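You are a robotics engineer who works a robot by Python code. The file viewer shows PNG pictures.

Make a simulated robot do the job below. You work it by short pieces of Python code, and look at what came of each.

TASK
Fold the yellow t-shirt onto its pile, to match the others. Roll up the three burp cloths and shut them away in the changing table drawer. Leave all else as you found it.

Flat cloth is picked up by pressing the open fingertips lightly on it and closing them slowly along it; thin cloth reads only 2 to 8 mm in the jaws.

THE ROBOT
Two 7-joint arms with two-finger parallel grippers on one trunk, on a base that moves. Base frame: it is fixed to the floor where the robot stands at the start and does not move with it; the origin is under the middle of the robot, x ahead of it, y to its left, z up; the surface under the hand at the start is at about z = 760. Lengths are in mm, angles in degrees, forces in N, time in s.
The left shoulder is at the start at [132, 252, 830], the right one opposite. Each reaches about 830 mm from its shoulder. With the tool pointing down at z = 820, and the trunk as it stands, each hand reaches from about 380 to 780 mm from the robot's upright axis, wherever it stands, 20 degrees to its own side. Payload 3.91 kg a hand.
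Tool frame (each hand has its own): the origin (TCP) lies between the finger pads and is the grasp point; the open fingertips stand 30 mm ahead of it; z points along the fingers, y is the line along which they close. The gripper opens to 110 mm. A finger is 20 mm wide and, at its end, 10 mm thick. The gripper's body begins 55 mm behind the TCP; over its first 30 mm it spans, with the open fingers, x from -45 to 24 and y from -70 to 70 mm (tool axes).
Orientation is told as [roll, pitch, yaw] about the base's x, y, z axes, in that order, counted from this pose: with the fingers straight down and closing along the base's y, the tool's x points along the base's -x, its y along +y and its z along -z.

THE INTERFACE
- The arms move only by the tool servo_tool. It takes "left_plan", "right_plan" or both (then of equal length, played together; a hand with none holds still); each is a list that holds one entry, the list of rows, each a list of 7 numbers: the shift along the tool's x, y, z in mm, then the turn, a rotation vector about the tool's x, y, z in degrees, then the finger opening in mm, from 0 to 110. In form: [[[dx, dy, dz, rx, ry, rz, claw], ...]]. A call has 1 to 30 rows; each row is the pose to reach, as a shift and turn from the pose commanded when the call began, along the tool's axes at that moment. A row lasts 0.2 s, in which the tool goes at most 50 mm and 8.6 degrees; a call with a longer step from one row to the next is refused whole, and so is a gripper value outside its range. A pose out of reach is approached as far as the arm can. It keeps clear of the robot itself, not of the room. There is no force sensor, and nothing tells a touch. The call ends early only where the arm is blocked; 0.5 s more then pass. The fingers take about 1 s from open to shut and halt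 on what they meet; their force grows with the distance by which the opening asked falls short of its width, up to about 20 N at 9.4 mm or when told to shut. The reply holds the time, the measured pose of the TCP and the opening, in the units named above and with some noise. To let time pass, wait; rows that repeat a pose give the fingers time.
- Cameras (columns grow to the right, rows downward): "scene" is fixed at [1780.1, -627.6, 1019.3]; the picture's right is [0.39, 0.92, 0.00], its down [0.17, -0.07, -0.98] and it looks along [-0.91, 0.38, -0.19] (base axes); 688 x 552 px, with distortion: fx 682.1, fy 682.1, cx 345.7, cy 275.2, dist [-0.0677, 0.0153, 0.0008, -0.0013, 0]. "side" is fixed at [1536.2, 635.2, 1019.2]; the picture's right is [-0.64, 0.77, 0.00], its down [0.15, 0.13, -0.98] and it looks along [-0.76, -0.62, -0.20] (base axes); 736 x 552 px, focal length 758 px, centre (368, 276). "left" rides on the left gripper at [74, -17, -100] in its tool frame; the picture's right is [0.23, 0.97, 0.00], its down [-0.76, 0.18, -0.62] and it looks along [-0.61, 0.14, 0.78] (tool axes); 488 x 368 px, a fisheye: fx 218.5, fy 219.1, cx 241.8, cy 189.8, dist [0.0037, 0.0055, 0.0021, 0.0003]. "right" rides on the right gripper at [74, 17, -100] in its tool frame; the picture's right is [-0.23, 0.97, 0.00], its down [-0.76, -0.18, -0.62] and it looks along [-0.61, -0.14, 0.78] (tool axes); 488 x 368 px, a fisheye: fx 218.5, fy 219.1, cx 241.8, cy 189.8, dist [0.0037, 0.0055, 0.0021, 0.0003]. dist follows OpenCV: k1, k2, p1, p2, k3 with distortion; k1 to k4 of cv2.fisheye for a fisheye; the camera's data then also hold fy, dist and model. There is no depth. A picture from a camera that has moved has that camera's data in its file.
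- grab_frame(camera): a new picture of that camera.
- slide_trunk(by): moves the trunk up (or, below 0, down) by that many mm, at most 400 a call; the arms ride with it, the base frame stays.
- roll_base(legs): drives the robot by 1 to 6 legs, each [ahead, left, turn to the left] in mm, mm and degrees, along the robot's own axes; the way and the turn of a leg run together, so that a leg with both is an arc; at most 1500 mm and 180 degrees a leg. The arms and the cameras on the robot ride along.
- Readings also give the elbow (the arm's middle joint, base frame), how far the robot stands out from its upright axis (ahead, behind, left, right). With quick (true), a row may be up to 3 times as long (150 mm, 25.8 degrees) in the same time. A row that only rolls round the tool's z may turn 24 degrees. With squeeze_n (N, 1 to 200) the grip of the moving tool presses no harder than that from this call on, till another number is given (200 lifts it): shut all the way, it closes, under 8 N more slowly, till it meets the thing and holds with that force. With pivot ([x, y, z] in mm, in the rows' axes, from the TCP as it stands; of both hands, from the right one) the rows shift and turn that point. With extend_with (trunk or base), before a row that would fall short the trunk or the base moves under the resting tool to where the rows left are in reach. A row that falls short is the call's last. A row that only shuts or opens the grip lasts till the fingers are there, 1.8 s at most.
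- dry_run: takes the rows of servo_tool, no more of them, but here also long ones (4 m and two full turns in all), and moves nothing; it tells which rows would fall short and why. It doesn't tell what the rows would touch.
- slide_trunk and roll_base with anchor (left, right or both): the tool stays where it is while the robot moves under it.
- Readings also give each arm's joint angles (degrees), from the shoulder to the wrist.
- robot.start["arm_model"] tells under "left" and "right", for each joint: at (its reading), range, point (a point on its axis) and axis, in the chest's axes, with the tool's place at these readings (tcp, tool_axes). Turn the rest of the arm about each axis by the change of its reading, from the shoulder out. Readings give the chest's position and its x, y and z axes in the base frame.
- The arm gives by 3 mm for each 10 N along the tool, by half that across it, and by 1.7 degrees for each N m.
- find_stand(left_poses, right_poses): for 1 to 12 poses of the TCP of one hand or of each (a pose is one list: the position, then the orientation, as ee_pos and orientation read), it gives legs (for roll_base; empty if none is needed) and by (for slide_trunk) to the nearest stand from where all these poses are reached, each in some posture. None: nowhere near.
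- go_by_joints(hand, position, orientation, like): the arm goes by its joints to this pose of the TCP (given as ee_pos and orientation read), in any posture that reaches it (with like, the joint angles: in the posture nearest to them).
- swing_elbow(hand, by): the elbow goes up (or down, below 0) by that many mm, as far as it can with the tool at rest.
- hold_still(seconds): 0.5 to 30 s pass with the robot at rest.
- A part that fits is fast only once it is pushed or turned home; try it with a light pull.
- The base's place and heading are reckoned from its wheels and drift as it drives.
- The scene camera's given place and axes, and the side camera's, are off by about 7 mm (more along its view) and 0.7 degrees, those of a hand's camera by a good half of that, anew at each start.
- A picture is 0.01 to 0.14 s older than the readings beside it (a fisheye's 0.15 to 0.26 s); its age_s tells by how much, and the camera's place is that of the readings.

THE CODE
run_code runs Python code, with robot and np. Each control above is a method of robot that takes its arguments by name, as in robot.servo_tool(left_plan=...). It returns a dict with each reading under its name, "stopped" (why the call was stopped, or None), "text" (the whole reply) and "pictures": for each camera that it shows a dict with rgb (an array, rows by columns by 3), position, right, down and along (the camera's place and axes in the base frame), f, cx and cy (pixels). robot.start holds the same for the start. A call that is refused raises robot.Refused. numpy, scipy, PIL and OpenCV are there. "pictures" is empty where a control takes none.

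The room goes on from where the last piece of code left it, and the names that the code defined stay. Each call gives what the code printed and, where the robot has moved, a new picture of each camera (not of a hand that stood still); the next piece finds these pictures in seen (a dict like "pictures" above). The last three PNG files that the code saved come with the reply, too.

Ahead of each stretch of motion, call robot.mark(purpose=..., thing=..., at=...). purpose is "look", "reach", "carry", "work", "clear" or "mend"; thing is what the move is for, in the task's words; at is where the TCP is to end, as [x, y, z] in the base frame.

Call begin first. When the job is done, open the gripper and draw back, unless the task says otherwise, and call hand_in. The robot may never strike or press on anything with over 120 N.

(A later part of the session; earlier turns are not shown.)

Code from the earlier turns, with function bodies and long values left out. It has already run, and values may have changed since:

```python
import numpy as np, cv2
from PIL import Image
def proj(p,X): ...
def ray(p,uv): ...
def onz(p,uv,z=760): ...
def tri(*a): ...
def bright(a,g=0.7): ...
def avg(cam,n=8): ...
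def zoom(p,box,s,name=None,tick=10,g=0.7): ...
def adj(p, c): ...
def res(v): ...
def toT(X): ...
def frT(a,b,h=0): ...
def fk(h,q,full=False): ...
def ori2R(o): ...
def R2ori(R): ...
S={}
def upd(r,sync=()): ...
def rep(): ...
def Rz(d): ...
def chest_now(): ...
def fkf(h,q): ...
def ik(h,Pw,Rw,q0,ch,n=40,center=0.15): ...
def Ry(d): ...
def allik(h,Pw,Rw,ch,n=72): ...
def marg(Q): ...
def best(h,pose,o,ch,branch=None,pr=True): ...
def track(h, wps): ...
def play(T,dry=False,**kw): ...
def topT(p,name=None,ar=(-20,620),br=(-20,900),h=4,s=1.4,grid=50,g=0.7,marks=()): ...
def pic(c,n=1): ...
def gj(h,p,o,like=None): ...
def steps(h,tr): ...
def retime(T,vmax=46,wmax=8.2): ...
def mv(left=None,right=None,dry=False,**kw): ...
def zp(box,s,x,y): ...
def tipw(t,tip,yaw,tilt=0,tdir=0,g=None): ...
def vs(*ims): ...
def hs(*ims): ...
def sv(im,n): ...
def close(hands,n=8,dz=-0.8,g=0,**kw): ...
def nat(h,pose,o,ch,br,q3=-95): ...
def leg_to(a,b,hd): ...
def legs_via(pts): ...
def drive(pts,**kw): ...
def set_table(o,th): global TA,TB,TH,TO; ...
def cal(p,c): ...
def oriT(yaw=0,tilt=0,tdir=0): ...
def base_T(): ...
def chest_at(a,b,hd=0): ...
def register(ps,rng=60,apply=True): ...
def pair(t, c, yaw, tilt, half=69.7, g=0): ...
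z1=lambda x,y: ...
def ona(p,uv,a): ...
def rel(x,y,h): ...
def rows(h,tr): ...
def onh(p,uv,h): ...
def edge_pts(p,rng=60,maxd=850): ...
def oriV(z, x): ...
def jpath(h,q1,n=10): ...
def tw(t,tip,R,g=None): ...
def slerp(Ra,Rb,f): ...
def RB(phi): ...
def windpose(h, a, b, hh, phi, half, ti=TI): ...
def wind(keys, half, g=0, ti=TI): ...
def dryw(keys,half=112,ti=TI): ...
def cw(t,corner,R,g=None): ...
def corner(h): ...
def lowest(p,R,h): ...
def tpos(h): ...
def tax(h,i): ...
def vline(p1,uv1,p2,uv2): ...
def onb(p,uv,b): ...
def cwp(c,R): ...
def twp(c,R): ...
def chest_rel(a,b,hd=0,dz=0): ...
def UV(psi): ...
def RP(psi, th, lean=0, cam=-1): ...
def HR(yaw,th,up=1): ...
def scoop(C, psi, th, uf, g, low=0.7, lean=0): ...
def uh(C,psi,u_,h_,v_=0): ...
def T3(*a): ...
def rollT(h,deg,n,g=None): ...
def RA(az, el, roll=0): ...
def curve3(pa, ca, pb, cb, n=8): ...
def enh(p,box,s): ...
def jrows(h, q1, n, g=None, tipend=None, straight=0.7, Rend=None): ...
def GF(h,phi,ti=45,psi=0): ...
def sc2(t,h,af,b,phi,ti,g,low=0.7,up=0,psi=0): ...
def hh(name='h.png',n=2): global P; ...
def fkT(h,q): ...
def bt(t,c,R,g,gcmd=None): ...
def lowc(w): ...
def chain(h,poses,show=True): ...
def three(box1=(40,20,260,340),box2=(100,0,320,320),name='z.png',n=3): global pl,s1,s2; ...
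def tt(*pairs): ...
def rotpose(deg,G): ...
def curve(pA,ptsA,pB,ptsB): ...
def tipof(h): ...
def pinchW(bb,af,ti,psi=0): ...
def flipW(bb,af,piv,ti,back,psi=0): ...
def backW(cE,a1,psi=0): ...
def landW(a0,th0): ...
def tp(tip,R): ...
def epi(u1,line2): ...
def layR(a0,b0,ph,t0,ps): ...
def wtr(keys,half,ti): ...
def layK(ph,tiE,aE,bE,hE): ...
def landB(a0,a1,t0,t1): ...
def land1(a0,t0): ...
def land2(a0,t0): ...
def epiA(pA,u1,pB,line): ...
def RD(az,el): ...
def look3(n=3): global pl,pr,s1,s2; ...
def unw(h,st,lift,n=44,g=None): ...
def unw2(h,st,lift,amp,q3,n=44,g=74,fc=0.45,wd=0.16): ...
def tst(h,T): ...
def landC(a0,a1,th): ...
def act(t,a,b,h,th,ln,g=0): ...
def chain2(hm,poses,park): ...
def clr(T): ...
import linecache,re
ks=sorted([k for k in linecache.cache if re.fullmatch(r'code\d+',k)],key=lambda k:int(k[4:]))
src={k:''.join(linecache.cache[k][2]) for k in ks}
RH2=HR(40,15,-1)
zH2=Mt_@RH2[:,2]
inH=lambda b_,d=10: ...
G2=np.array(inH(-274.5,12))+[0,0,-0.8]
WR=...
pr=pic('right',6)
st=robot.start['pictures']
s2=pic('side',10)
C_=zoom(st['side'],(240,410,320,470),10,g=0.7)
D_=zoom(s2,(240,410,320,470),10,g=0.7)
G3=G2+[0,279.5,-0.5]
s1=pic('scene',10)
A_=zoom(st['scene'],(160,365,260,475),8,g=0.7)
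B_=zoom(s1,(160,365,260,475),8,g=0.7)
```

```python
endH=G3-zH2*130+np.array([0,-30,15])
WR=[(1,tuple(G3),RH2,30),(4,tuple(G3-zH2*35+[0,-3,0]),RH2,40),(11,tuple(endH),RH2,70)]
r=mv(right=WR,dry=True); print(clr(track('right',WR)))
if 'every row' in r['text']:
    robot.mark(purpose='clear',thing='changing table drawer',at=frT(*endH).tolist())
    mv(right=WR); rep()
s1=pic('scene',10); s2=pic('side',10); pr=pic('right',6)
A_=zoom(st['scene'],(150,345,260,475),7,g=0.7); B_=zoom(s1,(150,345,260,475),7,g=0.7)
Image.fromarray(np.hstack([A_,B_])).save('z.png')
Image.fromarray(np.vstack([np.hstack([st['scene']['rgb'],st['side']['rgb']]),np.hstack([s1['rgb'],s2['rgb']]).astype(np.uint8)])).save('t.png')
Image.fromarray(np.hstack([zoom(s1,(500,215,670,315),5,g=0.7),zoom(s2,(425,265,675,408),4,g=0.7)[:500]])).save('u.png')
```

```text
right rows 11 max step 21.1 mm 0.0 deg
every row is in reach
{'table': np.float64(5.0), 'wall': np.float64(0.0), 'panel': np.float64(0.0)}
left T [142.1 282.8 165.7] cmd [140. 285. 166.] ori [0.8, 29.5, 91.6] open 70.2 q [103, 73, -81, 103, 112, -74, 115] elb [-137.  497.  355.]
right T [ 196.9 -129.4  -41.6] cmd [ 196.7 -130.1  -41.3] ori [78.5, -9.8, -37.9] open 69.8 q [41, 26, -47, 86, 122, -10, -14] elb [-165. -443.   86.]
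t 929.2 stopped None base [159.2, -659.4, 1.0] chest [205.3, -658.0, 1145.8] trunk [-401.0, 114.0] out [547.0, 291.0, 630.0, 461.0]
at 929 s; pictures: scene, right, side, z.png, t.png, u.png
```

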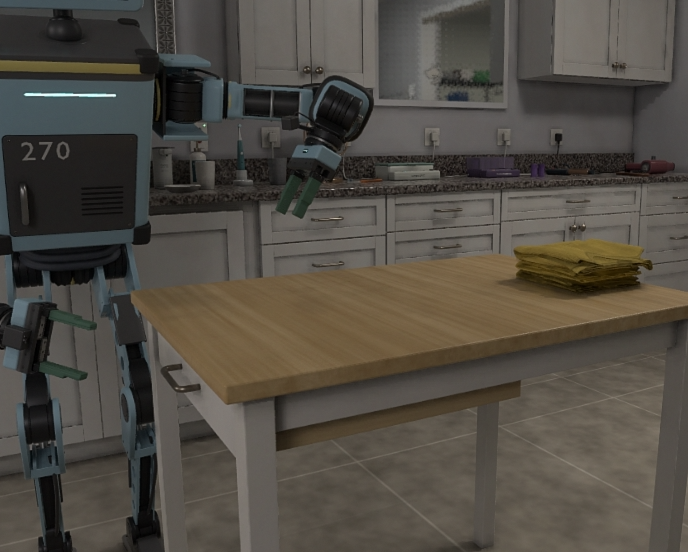

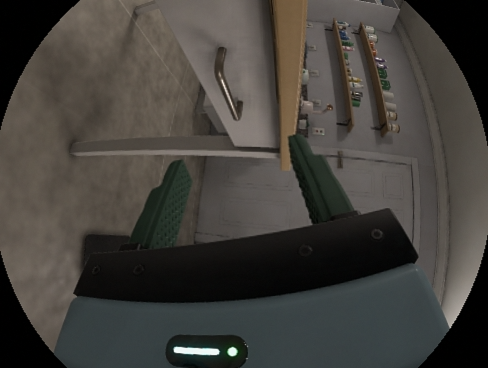

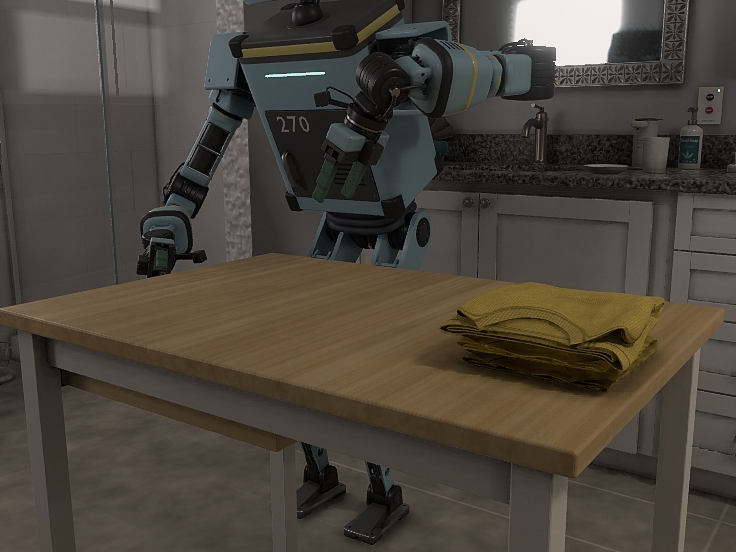

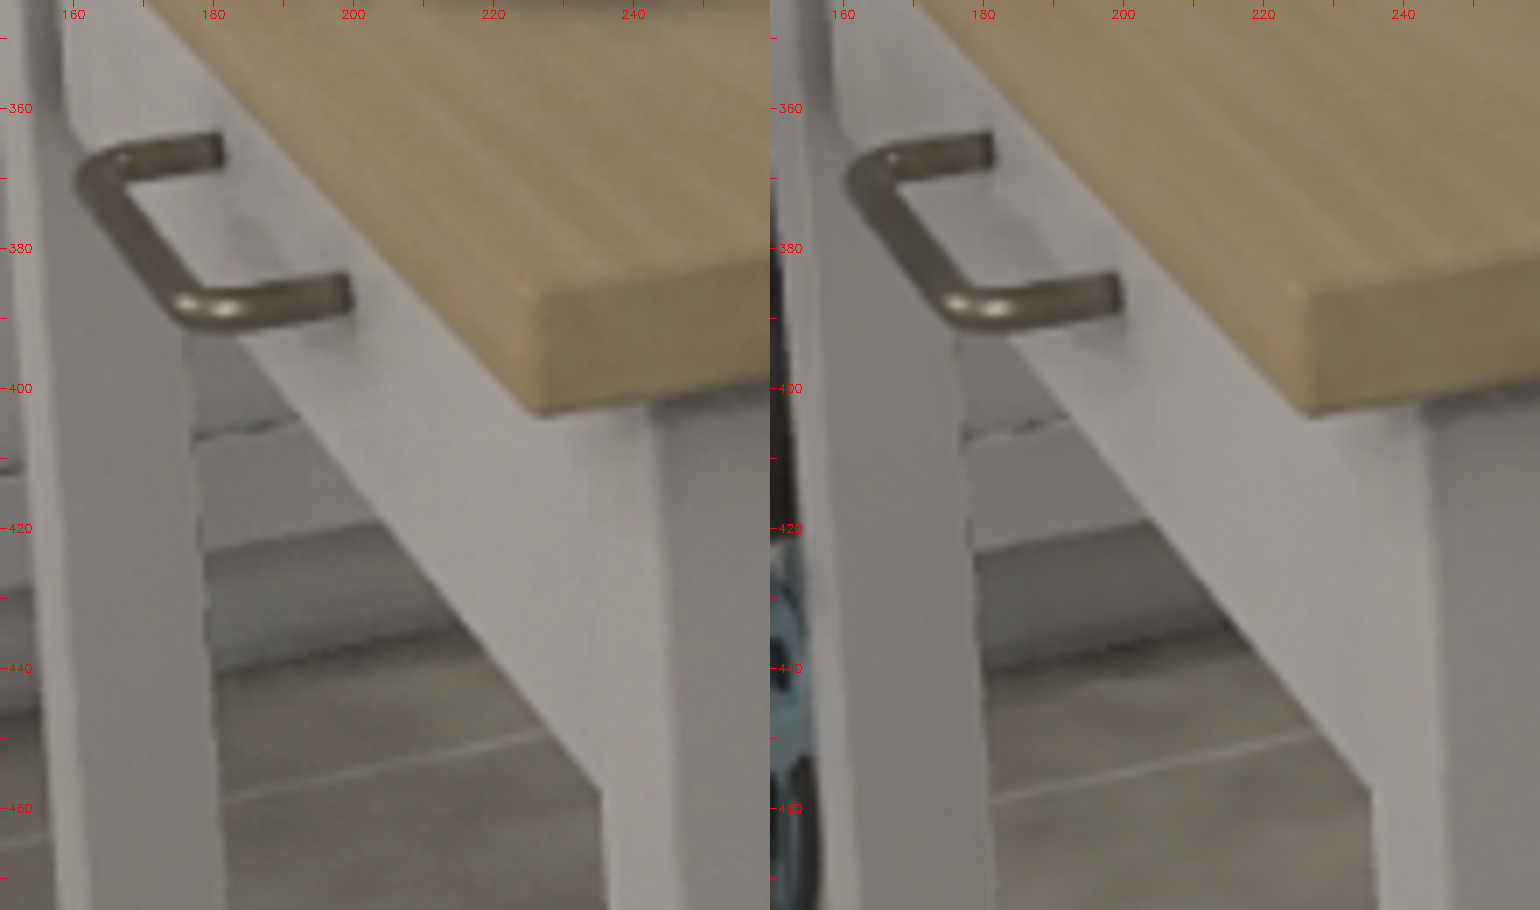

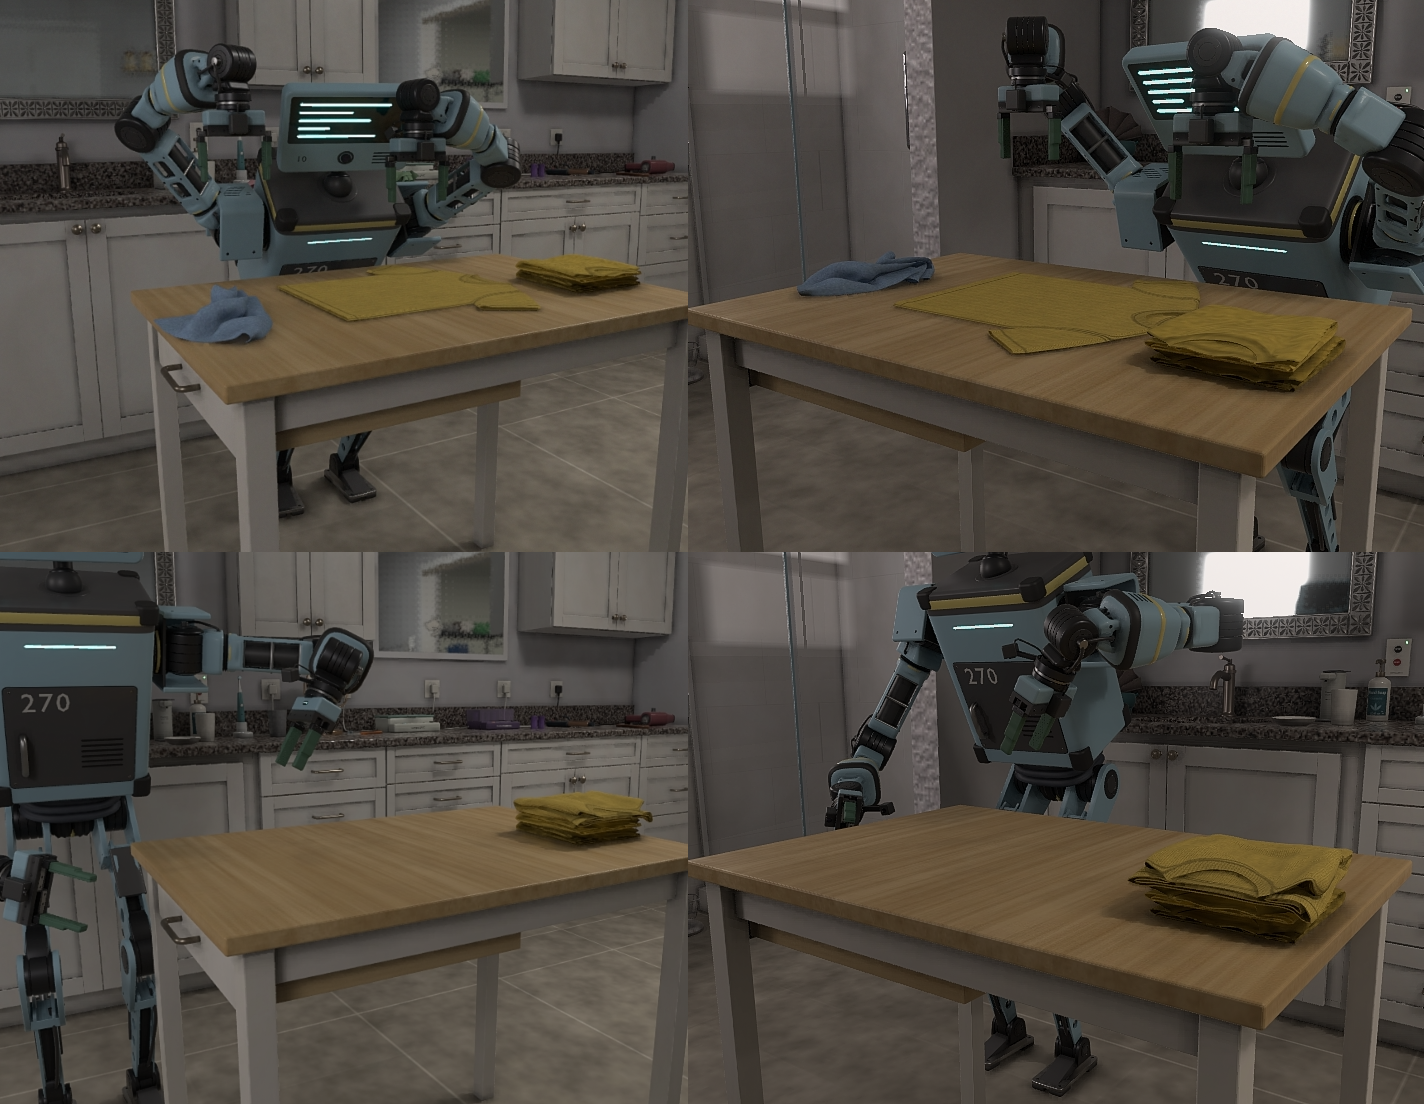

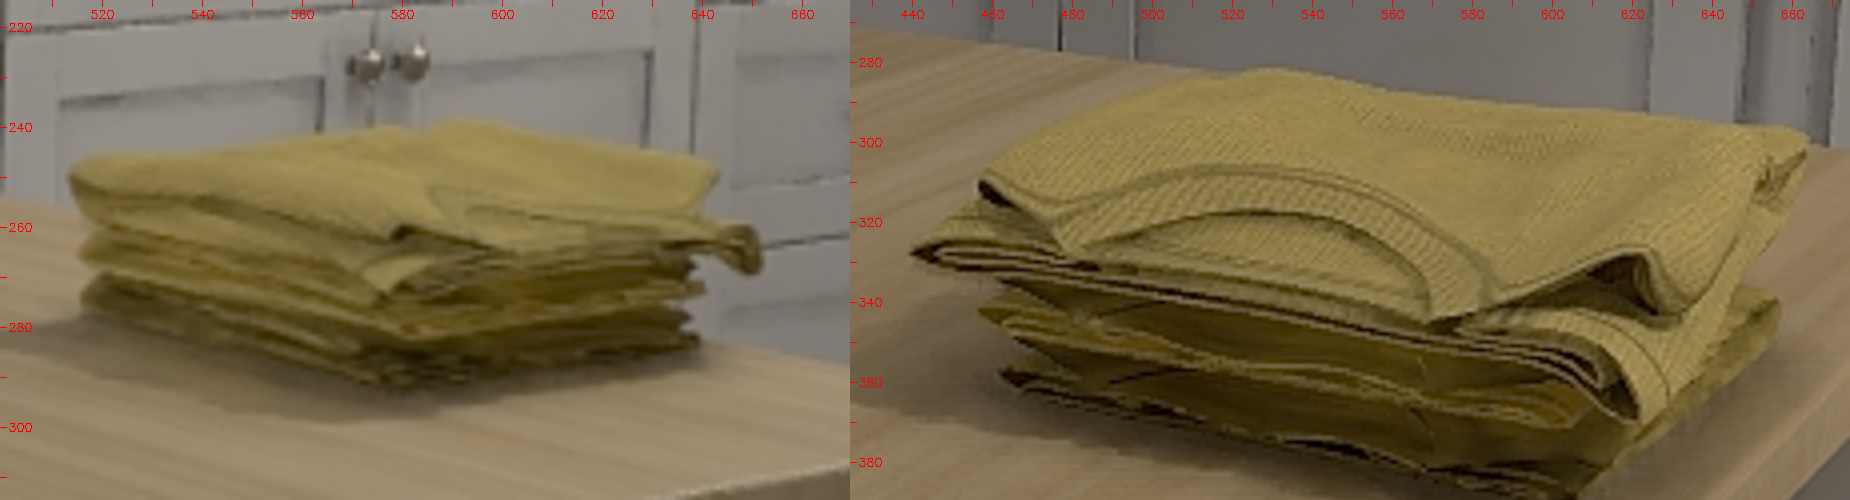

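```python
for k in ks:
    m=re.findall(r"mark\(purpose='(\w+)',thing='([^']+)'",src[k])
    if m and any(('pink' in t or 'green' in t or 'burp' in t) for _,t in m) and int(k[4:])<222: print(k,m)
for k in ks[114:121]:
    print('####',k); print(src[k][:700])
```

```text
code46 [('reach', 'burp cloths')]
code49 [('reach', 'burp cloths')]
code51 [('reach', 'burp cloths')]
code53 [('mend', 'pink burp cloth')]
code54 [('mend', 'pink burp cloth')]
code56 [('carry', 'burp cloths')]
code57 [('carry', 'burp cloths')]
code60 [('carry', 'green burp cloth')]
code61 [('clear', 'green burp cloth')]
code64 [('work', 'pink burp cloth'), ('reach', 'pink burp cloth')]
code65 [('reach', 'pink burp cloth')]
code66 [('work', 'pink burp cloth')]
code67 [('work', 'pink burp cloth')]
code69 [('work', 'pink burp cloth')]
code70 [('clear', 'pink burp cloth'), ('reach', 'pink burp cloth')]
code74 [('reach', 'pink burp cloth')]
code75 [('work', 'pink burp cloth')]
code76 [('reach', 'pink burp cloth')]
code77 [('work', 'pink burp cloth')]
code79 [('work', 'pink burp cloth')]
code80 [('work', 'pink burp cloth')]
code81 [('clear', 'pink burp cloth')]
code83 [('mend', 'pink burp cloth'), ('clear', 'pink burp cloth')]
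code84 [('reach', 'pink burp cloth')]
code87 [('clear', 'pink burp cloth'), ('reach', 'pink burp cloth')]
code96 [('reach', 'pink burp cloth')]
code100 [('reach', 'pink burp cloth')]
code102 [('work', 'pink burp cloth')]
code105 [('mend', 'pink burp cloth')]
code107 [('mend', 'pink burp cloth')]
code108 [('reach', 'pink burp cloth'), ('work', 'pink burp cloth')]
code110 [('work', 'pink burp cloth')]
code111 [('work', 'pink burp cloth')]
code112 [('work', 'pink burp cloth')]
code113 [('clear', 'pink burp cloth')]
code118 [('reach', 'pink burp cloth')]
code119 [('carry', 'pink burp cloth')]
code122 [('carry', 'pink burp cloth')]
code123 [('clear', 'pink burp cloth')]
code124 [('reach', 'green burp cloth')]
code126 [('reach', 'green burp cloth')]
code127 [('carry', 'green burp cloth')]
code130 [('reach', 'green burp cloth')]
code132 [('reach', 'green burp cloth')]
code134 [('work', 'green burp cloth')]
code139 [('reach', 'green burp cloth')]
code145 [('reach', 'green burp cloth')]
code148 [('reach', 'green burp cloth')]
code149 [('mend', 'green burp cloth')]
code152 [('reach', 'green burp cloth')]
code153 [('work', 'green burp cloth')]
code155 [('work', 'green burp cloth')]
code156 [('work', 'green burp cloth')]
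code157 [('work', 'green burp cloth')]
code158 [('clear', 'green burp cloth')]
code159 [('mend', 'green burp cloth')]
code160 [('mend', 'green burp cloth')]
code165 [('reach', 'green burp cloth')]
code166 [('work', 'green burp cloth')]
code167 [('work', 'green burp cloth'), ('reach', 'green burp cloth')]
code168 [('reach', 'green burp cloth')]
code169 [('work', 'green burp cloth')]
code172 [('clear', 'green burp cloth')]
code176 [('reach', 'green burp cloth')]
code177 [('carry', 'green burp cloth')]
code179 [('carry', 'green burp cloth')]
code180 [('clear', 'green burp cloth')]
code185 [('reach', 'blue burp cloth')]
code186 [('reach', 'blue burp cloth')]
code188 [('work', 'blue burp cloth')]
code194 [('reach', 'blue burp cloth')]
code197 [('reach', 'blue burp cloth')]
code200 [('work', 'blue burp cloth')]
code203 [('work', 'blue burp cloth')]
code204 [('work', 'blue burp cloth')]
code205 [('work', 'blue burp cloth')]
code207 [('work', 'blue burp cloth')]
code208 [('work', 'blue burp cloth')]
code209 [('clear', 'blue burp cloth')]
code210 [('reach', 'blue burp cloth')]
code211 [('reach', 'blue burp cloth')]
code212 [('work', 'blue burp cloth')]
code213 [('reach', 'blue burp cloth')]
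code214 [('reach', 'blue burp cloth'), ('work', 'blue burp cloth')]
code216 [('mend', 'blue burp cloth')]
code217 [('work', 'blue burp cloth')]
code218 [('clear', 'blue burp cloth')]
code221 [('reach', 'blue burp cloth')]
#### code114
ch=chest_now(); HB=np.array([288,-1,-83.5]); pre=tuple(HB-115*zH+[0,-12,0])
q=nat('right',pre,RH,ch,'+')[0]; print(pre,q); jpath('right',q,8)
robot.mark(purpose='reach',thing='changing table drawer',at=frT(*pre).tolist())
r=gj('right',pre,RH,q); rep()
A={c:pic(c,4) for c in ['scene','right']}
zoom(A['right'],(0,0,488,368),3,'a.png',tick=20)
#### code115
p=A['right']
for uv in [(228.5,72),(236,112),(244.5,152)]: print(onb(p,uv,-1).round(1))
print([ (toT(t[0]).round(1),t[1]) for t in [tri((p,(228.3,73)),(A['scene'],(177,389))),tri((p,(244.5,154)),(A['scene'],(163.5,369.5)))]])
W=[(3,tuple(HB-55*zH+[0,-3,0]),RH,42),(6,tuple(HB-12*zH),RH,40)]
r=mv(right=W,dry=True)
r=mv(right=W+[(16,tuple(HB-12*zH+[0,-340,0]),RH,40)],dry=True)
#### code116
HB=np.array([288,-1,-83.2]); G_=HB-10*zH
robot.mark(purpose='reach',thing='changing table drawer',at=frT(*G_).tolist())
mv(right=[(3,tuple(HB-50*zH+[0,-3,0]),RH,42),(6,tuple(G_),RH,34),(7,tuple(G_),RH,0)])
print(S['right_opening'],toT(S['right_ee_pos']))
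if S['right_opening']>4:
    robot.mark(purpose='work',thing='changing table drawer',at=frT(*(G_+[0,-280,0])).tolist())
    mv(right=[(3,tuple(G_+[0,-30,0]),RH,0),(14,tuple(G_+[0,-280,0]),RH,0)])
rep()
A={c:pic(c,4) for c in ['scene','right','side']}
zoom(A['scene'],(0,270,300,480),5,'a.png',tick=10)
#### code117
p=A['right']
for uv in [(219.5,79),(228,125)]: print('bar',onh(p,uv,-83.2).round(1), ona(p,uv,349).round(1))
s=A['scene']
for a_ in (75,85,95):
    print(a_,'near wall top L',ona(s,(10,338.5),a_).round(),'R',ona(s,(145,322),a_).round(),'floor',ona(s,(14,377.5),a_).round(),ona(s,(170,356),a_).round())
for a_ in (510,520,530):
    print(a_,'far wall top',ona(s,(18.5,438),a_).round(),ona(s,(200,407),a_).round(),'bottom',ona(s,(200,465.5),a_).round())
print(ona(s,(3,328),72).round(),ona(s,(7,427),531).round())
#### code118
G2=np.array([280.5,-282,-82]); C2=(204,496); psi=-16
Wr=[(2,tuple(G2),RH,36),(5,tuple(G2-55*zH+[0,-15,0]),RH,44),(12,(190,-385,40),HR(35,35),44)]
Wl=[tw(7,uh(C2,psi,0,30),RP(psi,0),84),tw(11,uh(C2,psi,0,1.5),RP(psi,0),76),tw(12,uh(C2,psi,0,1.2),RP(psi,0),70)]
r=mv(left=Wl,right=Wr,dry=True)
robot.mark(purpose='reach',thing='pink burp cloth',at=frT(*Wl[-1][1]).tolist())
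mv(left=Wl,right=Wr)
mv(left=[(2,None,None,48),(4,None,None,26),(5,None,None,0)],squeeze_n=4); rep()
A={c:pic(c,4) for c in ['left','scene','side','right']}
zoom(A['side'],(340,220,520,325),8,'e.png',tick=10)
zoom(A['scene'],(310,220,495,305),8,'f.png',tick=10)
#### code119
W=[tw(4,(203,485,70),RP(-20,0),0),tw(10,(205,300,160),RP(-52,-4),0)]
robot.mark(purpose='carry',thing='pink burp cloth',at=frT(235,-175,-80).tolist())
mv(left=W); rep()
A={c:pic(c,4) for c in ['left','scene','side','right']}
zoom(A['side'],(240,130,460,300),6,'e.png',tick=10)
zoom(A['scene'],(220,140,440,310),6,'f.png',tick=10)
#### code120
W=[tw(5,(200,120,168),RP(-25,-4),0),tw(11,(188,-90,155),RP(0,-2,-6),0),tw(16,(184,-120,40),RP(0,0,-4),0)]
W2=[tw(2,(181,-118,-10),RP(0,0,-3),0),tw(5,(165,-98,-58),RP(0,0,-2),0),tw(8,(143,-84,-90),RP(0,0),0),tw(11,(132,-80,-110),RP(0,0),0)]
r=mv(left=W+[(16+w[0],)+w[1:] for w in W2],dry=True)
if 'every row' in r['text']:
    mv(left=W); rep()
    A={c:pic(c,4) for c in ['left','scene','side','right']}
    zoom(A['scene'],(0,220,260,440),5,'f.png',tick=10)
at 929 s; pictures: none, as the robot has not moved
```

Request:
hand_in()

```text
Handed in.
```

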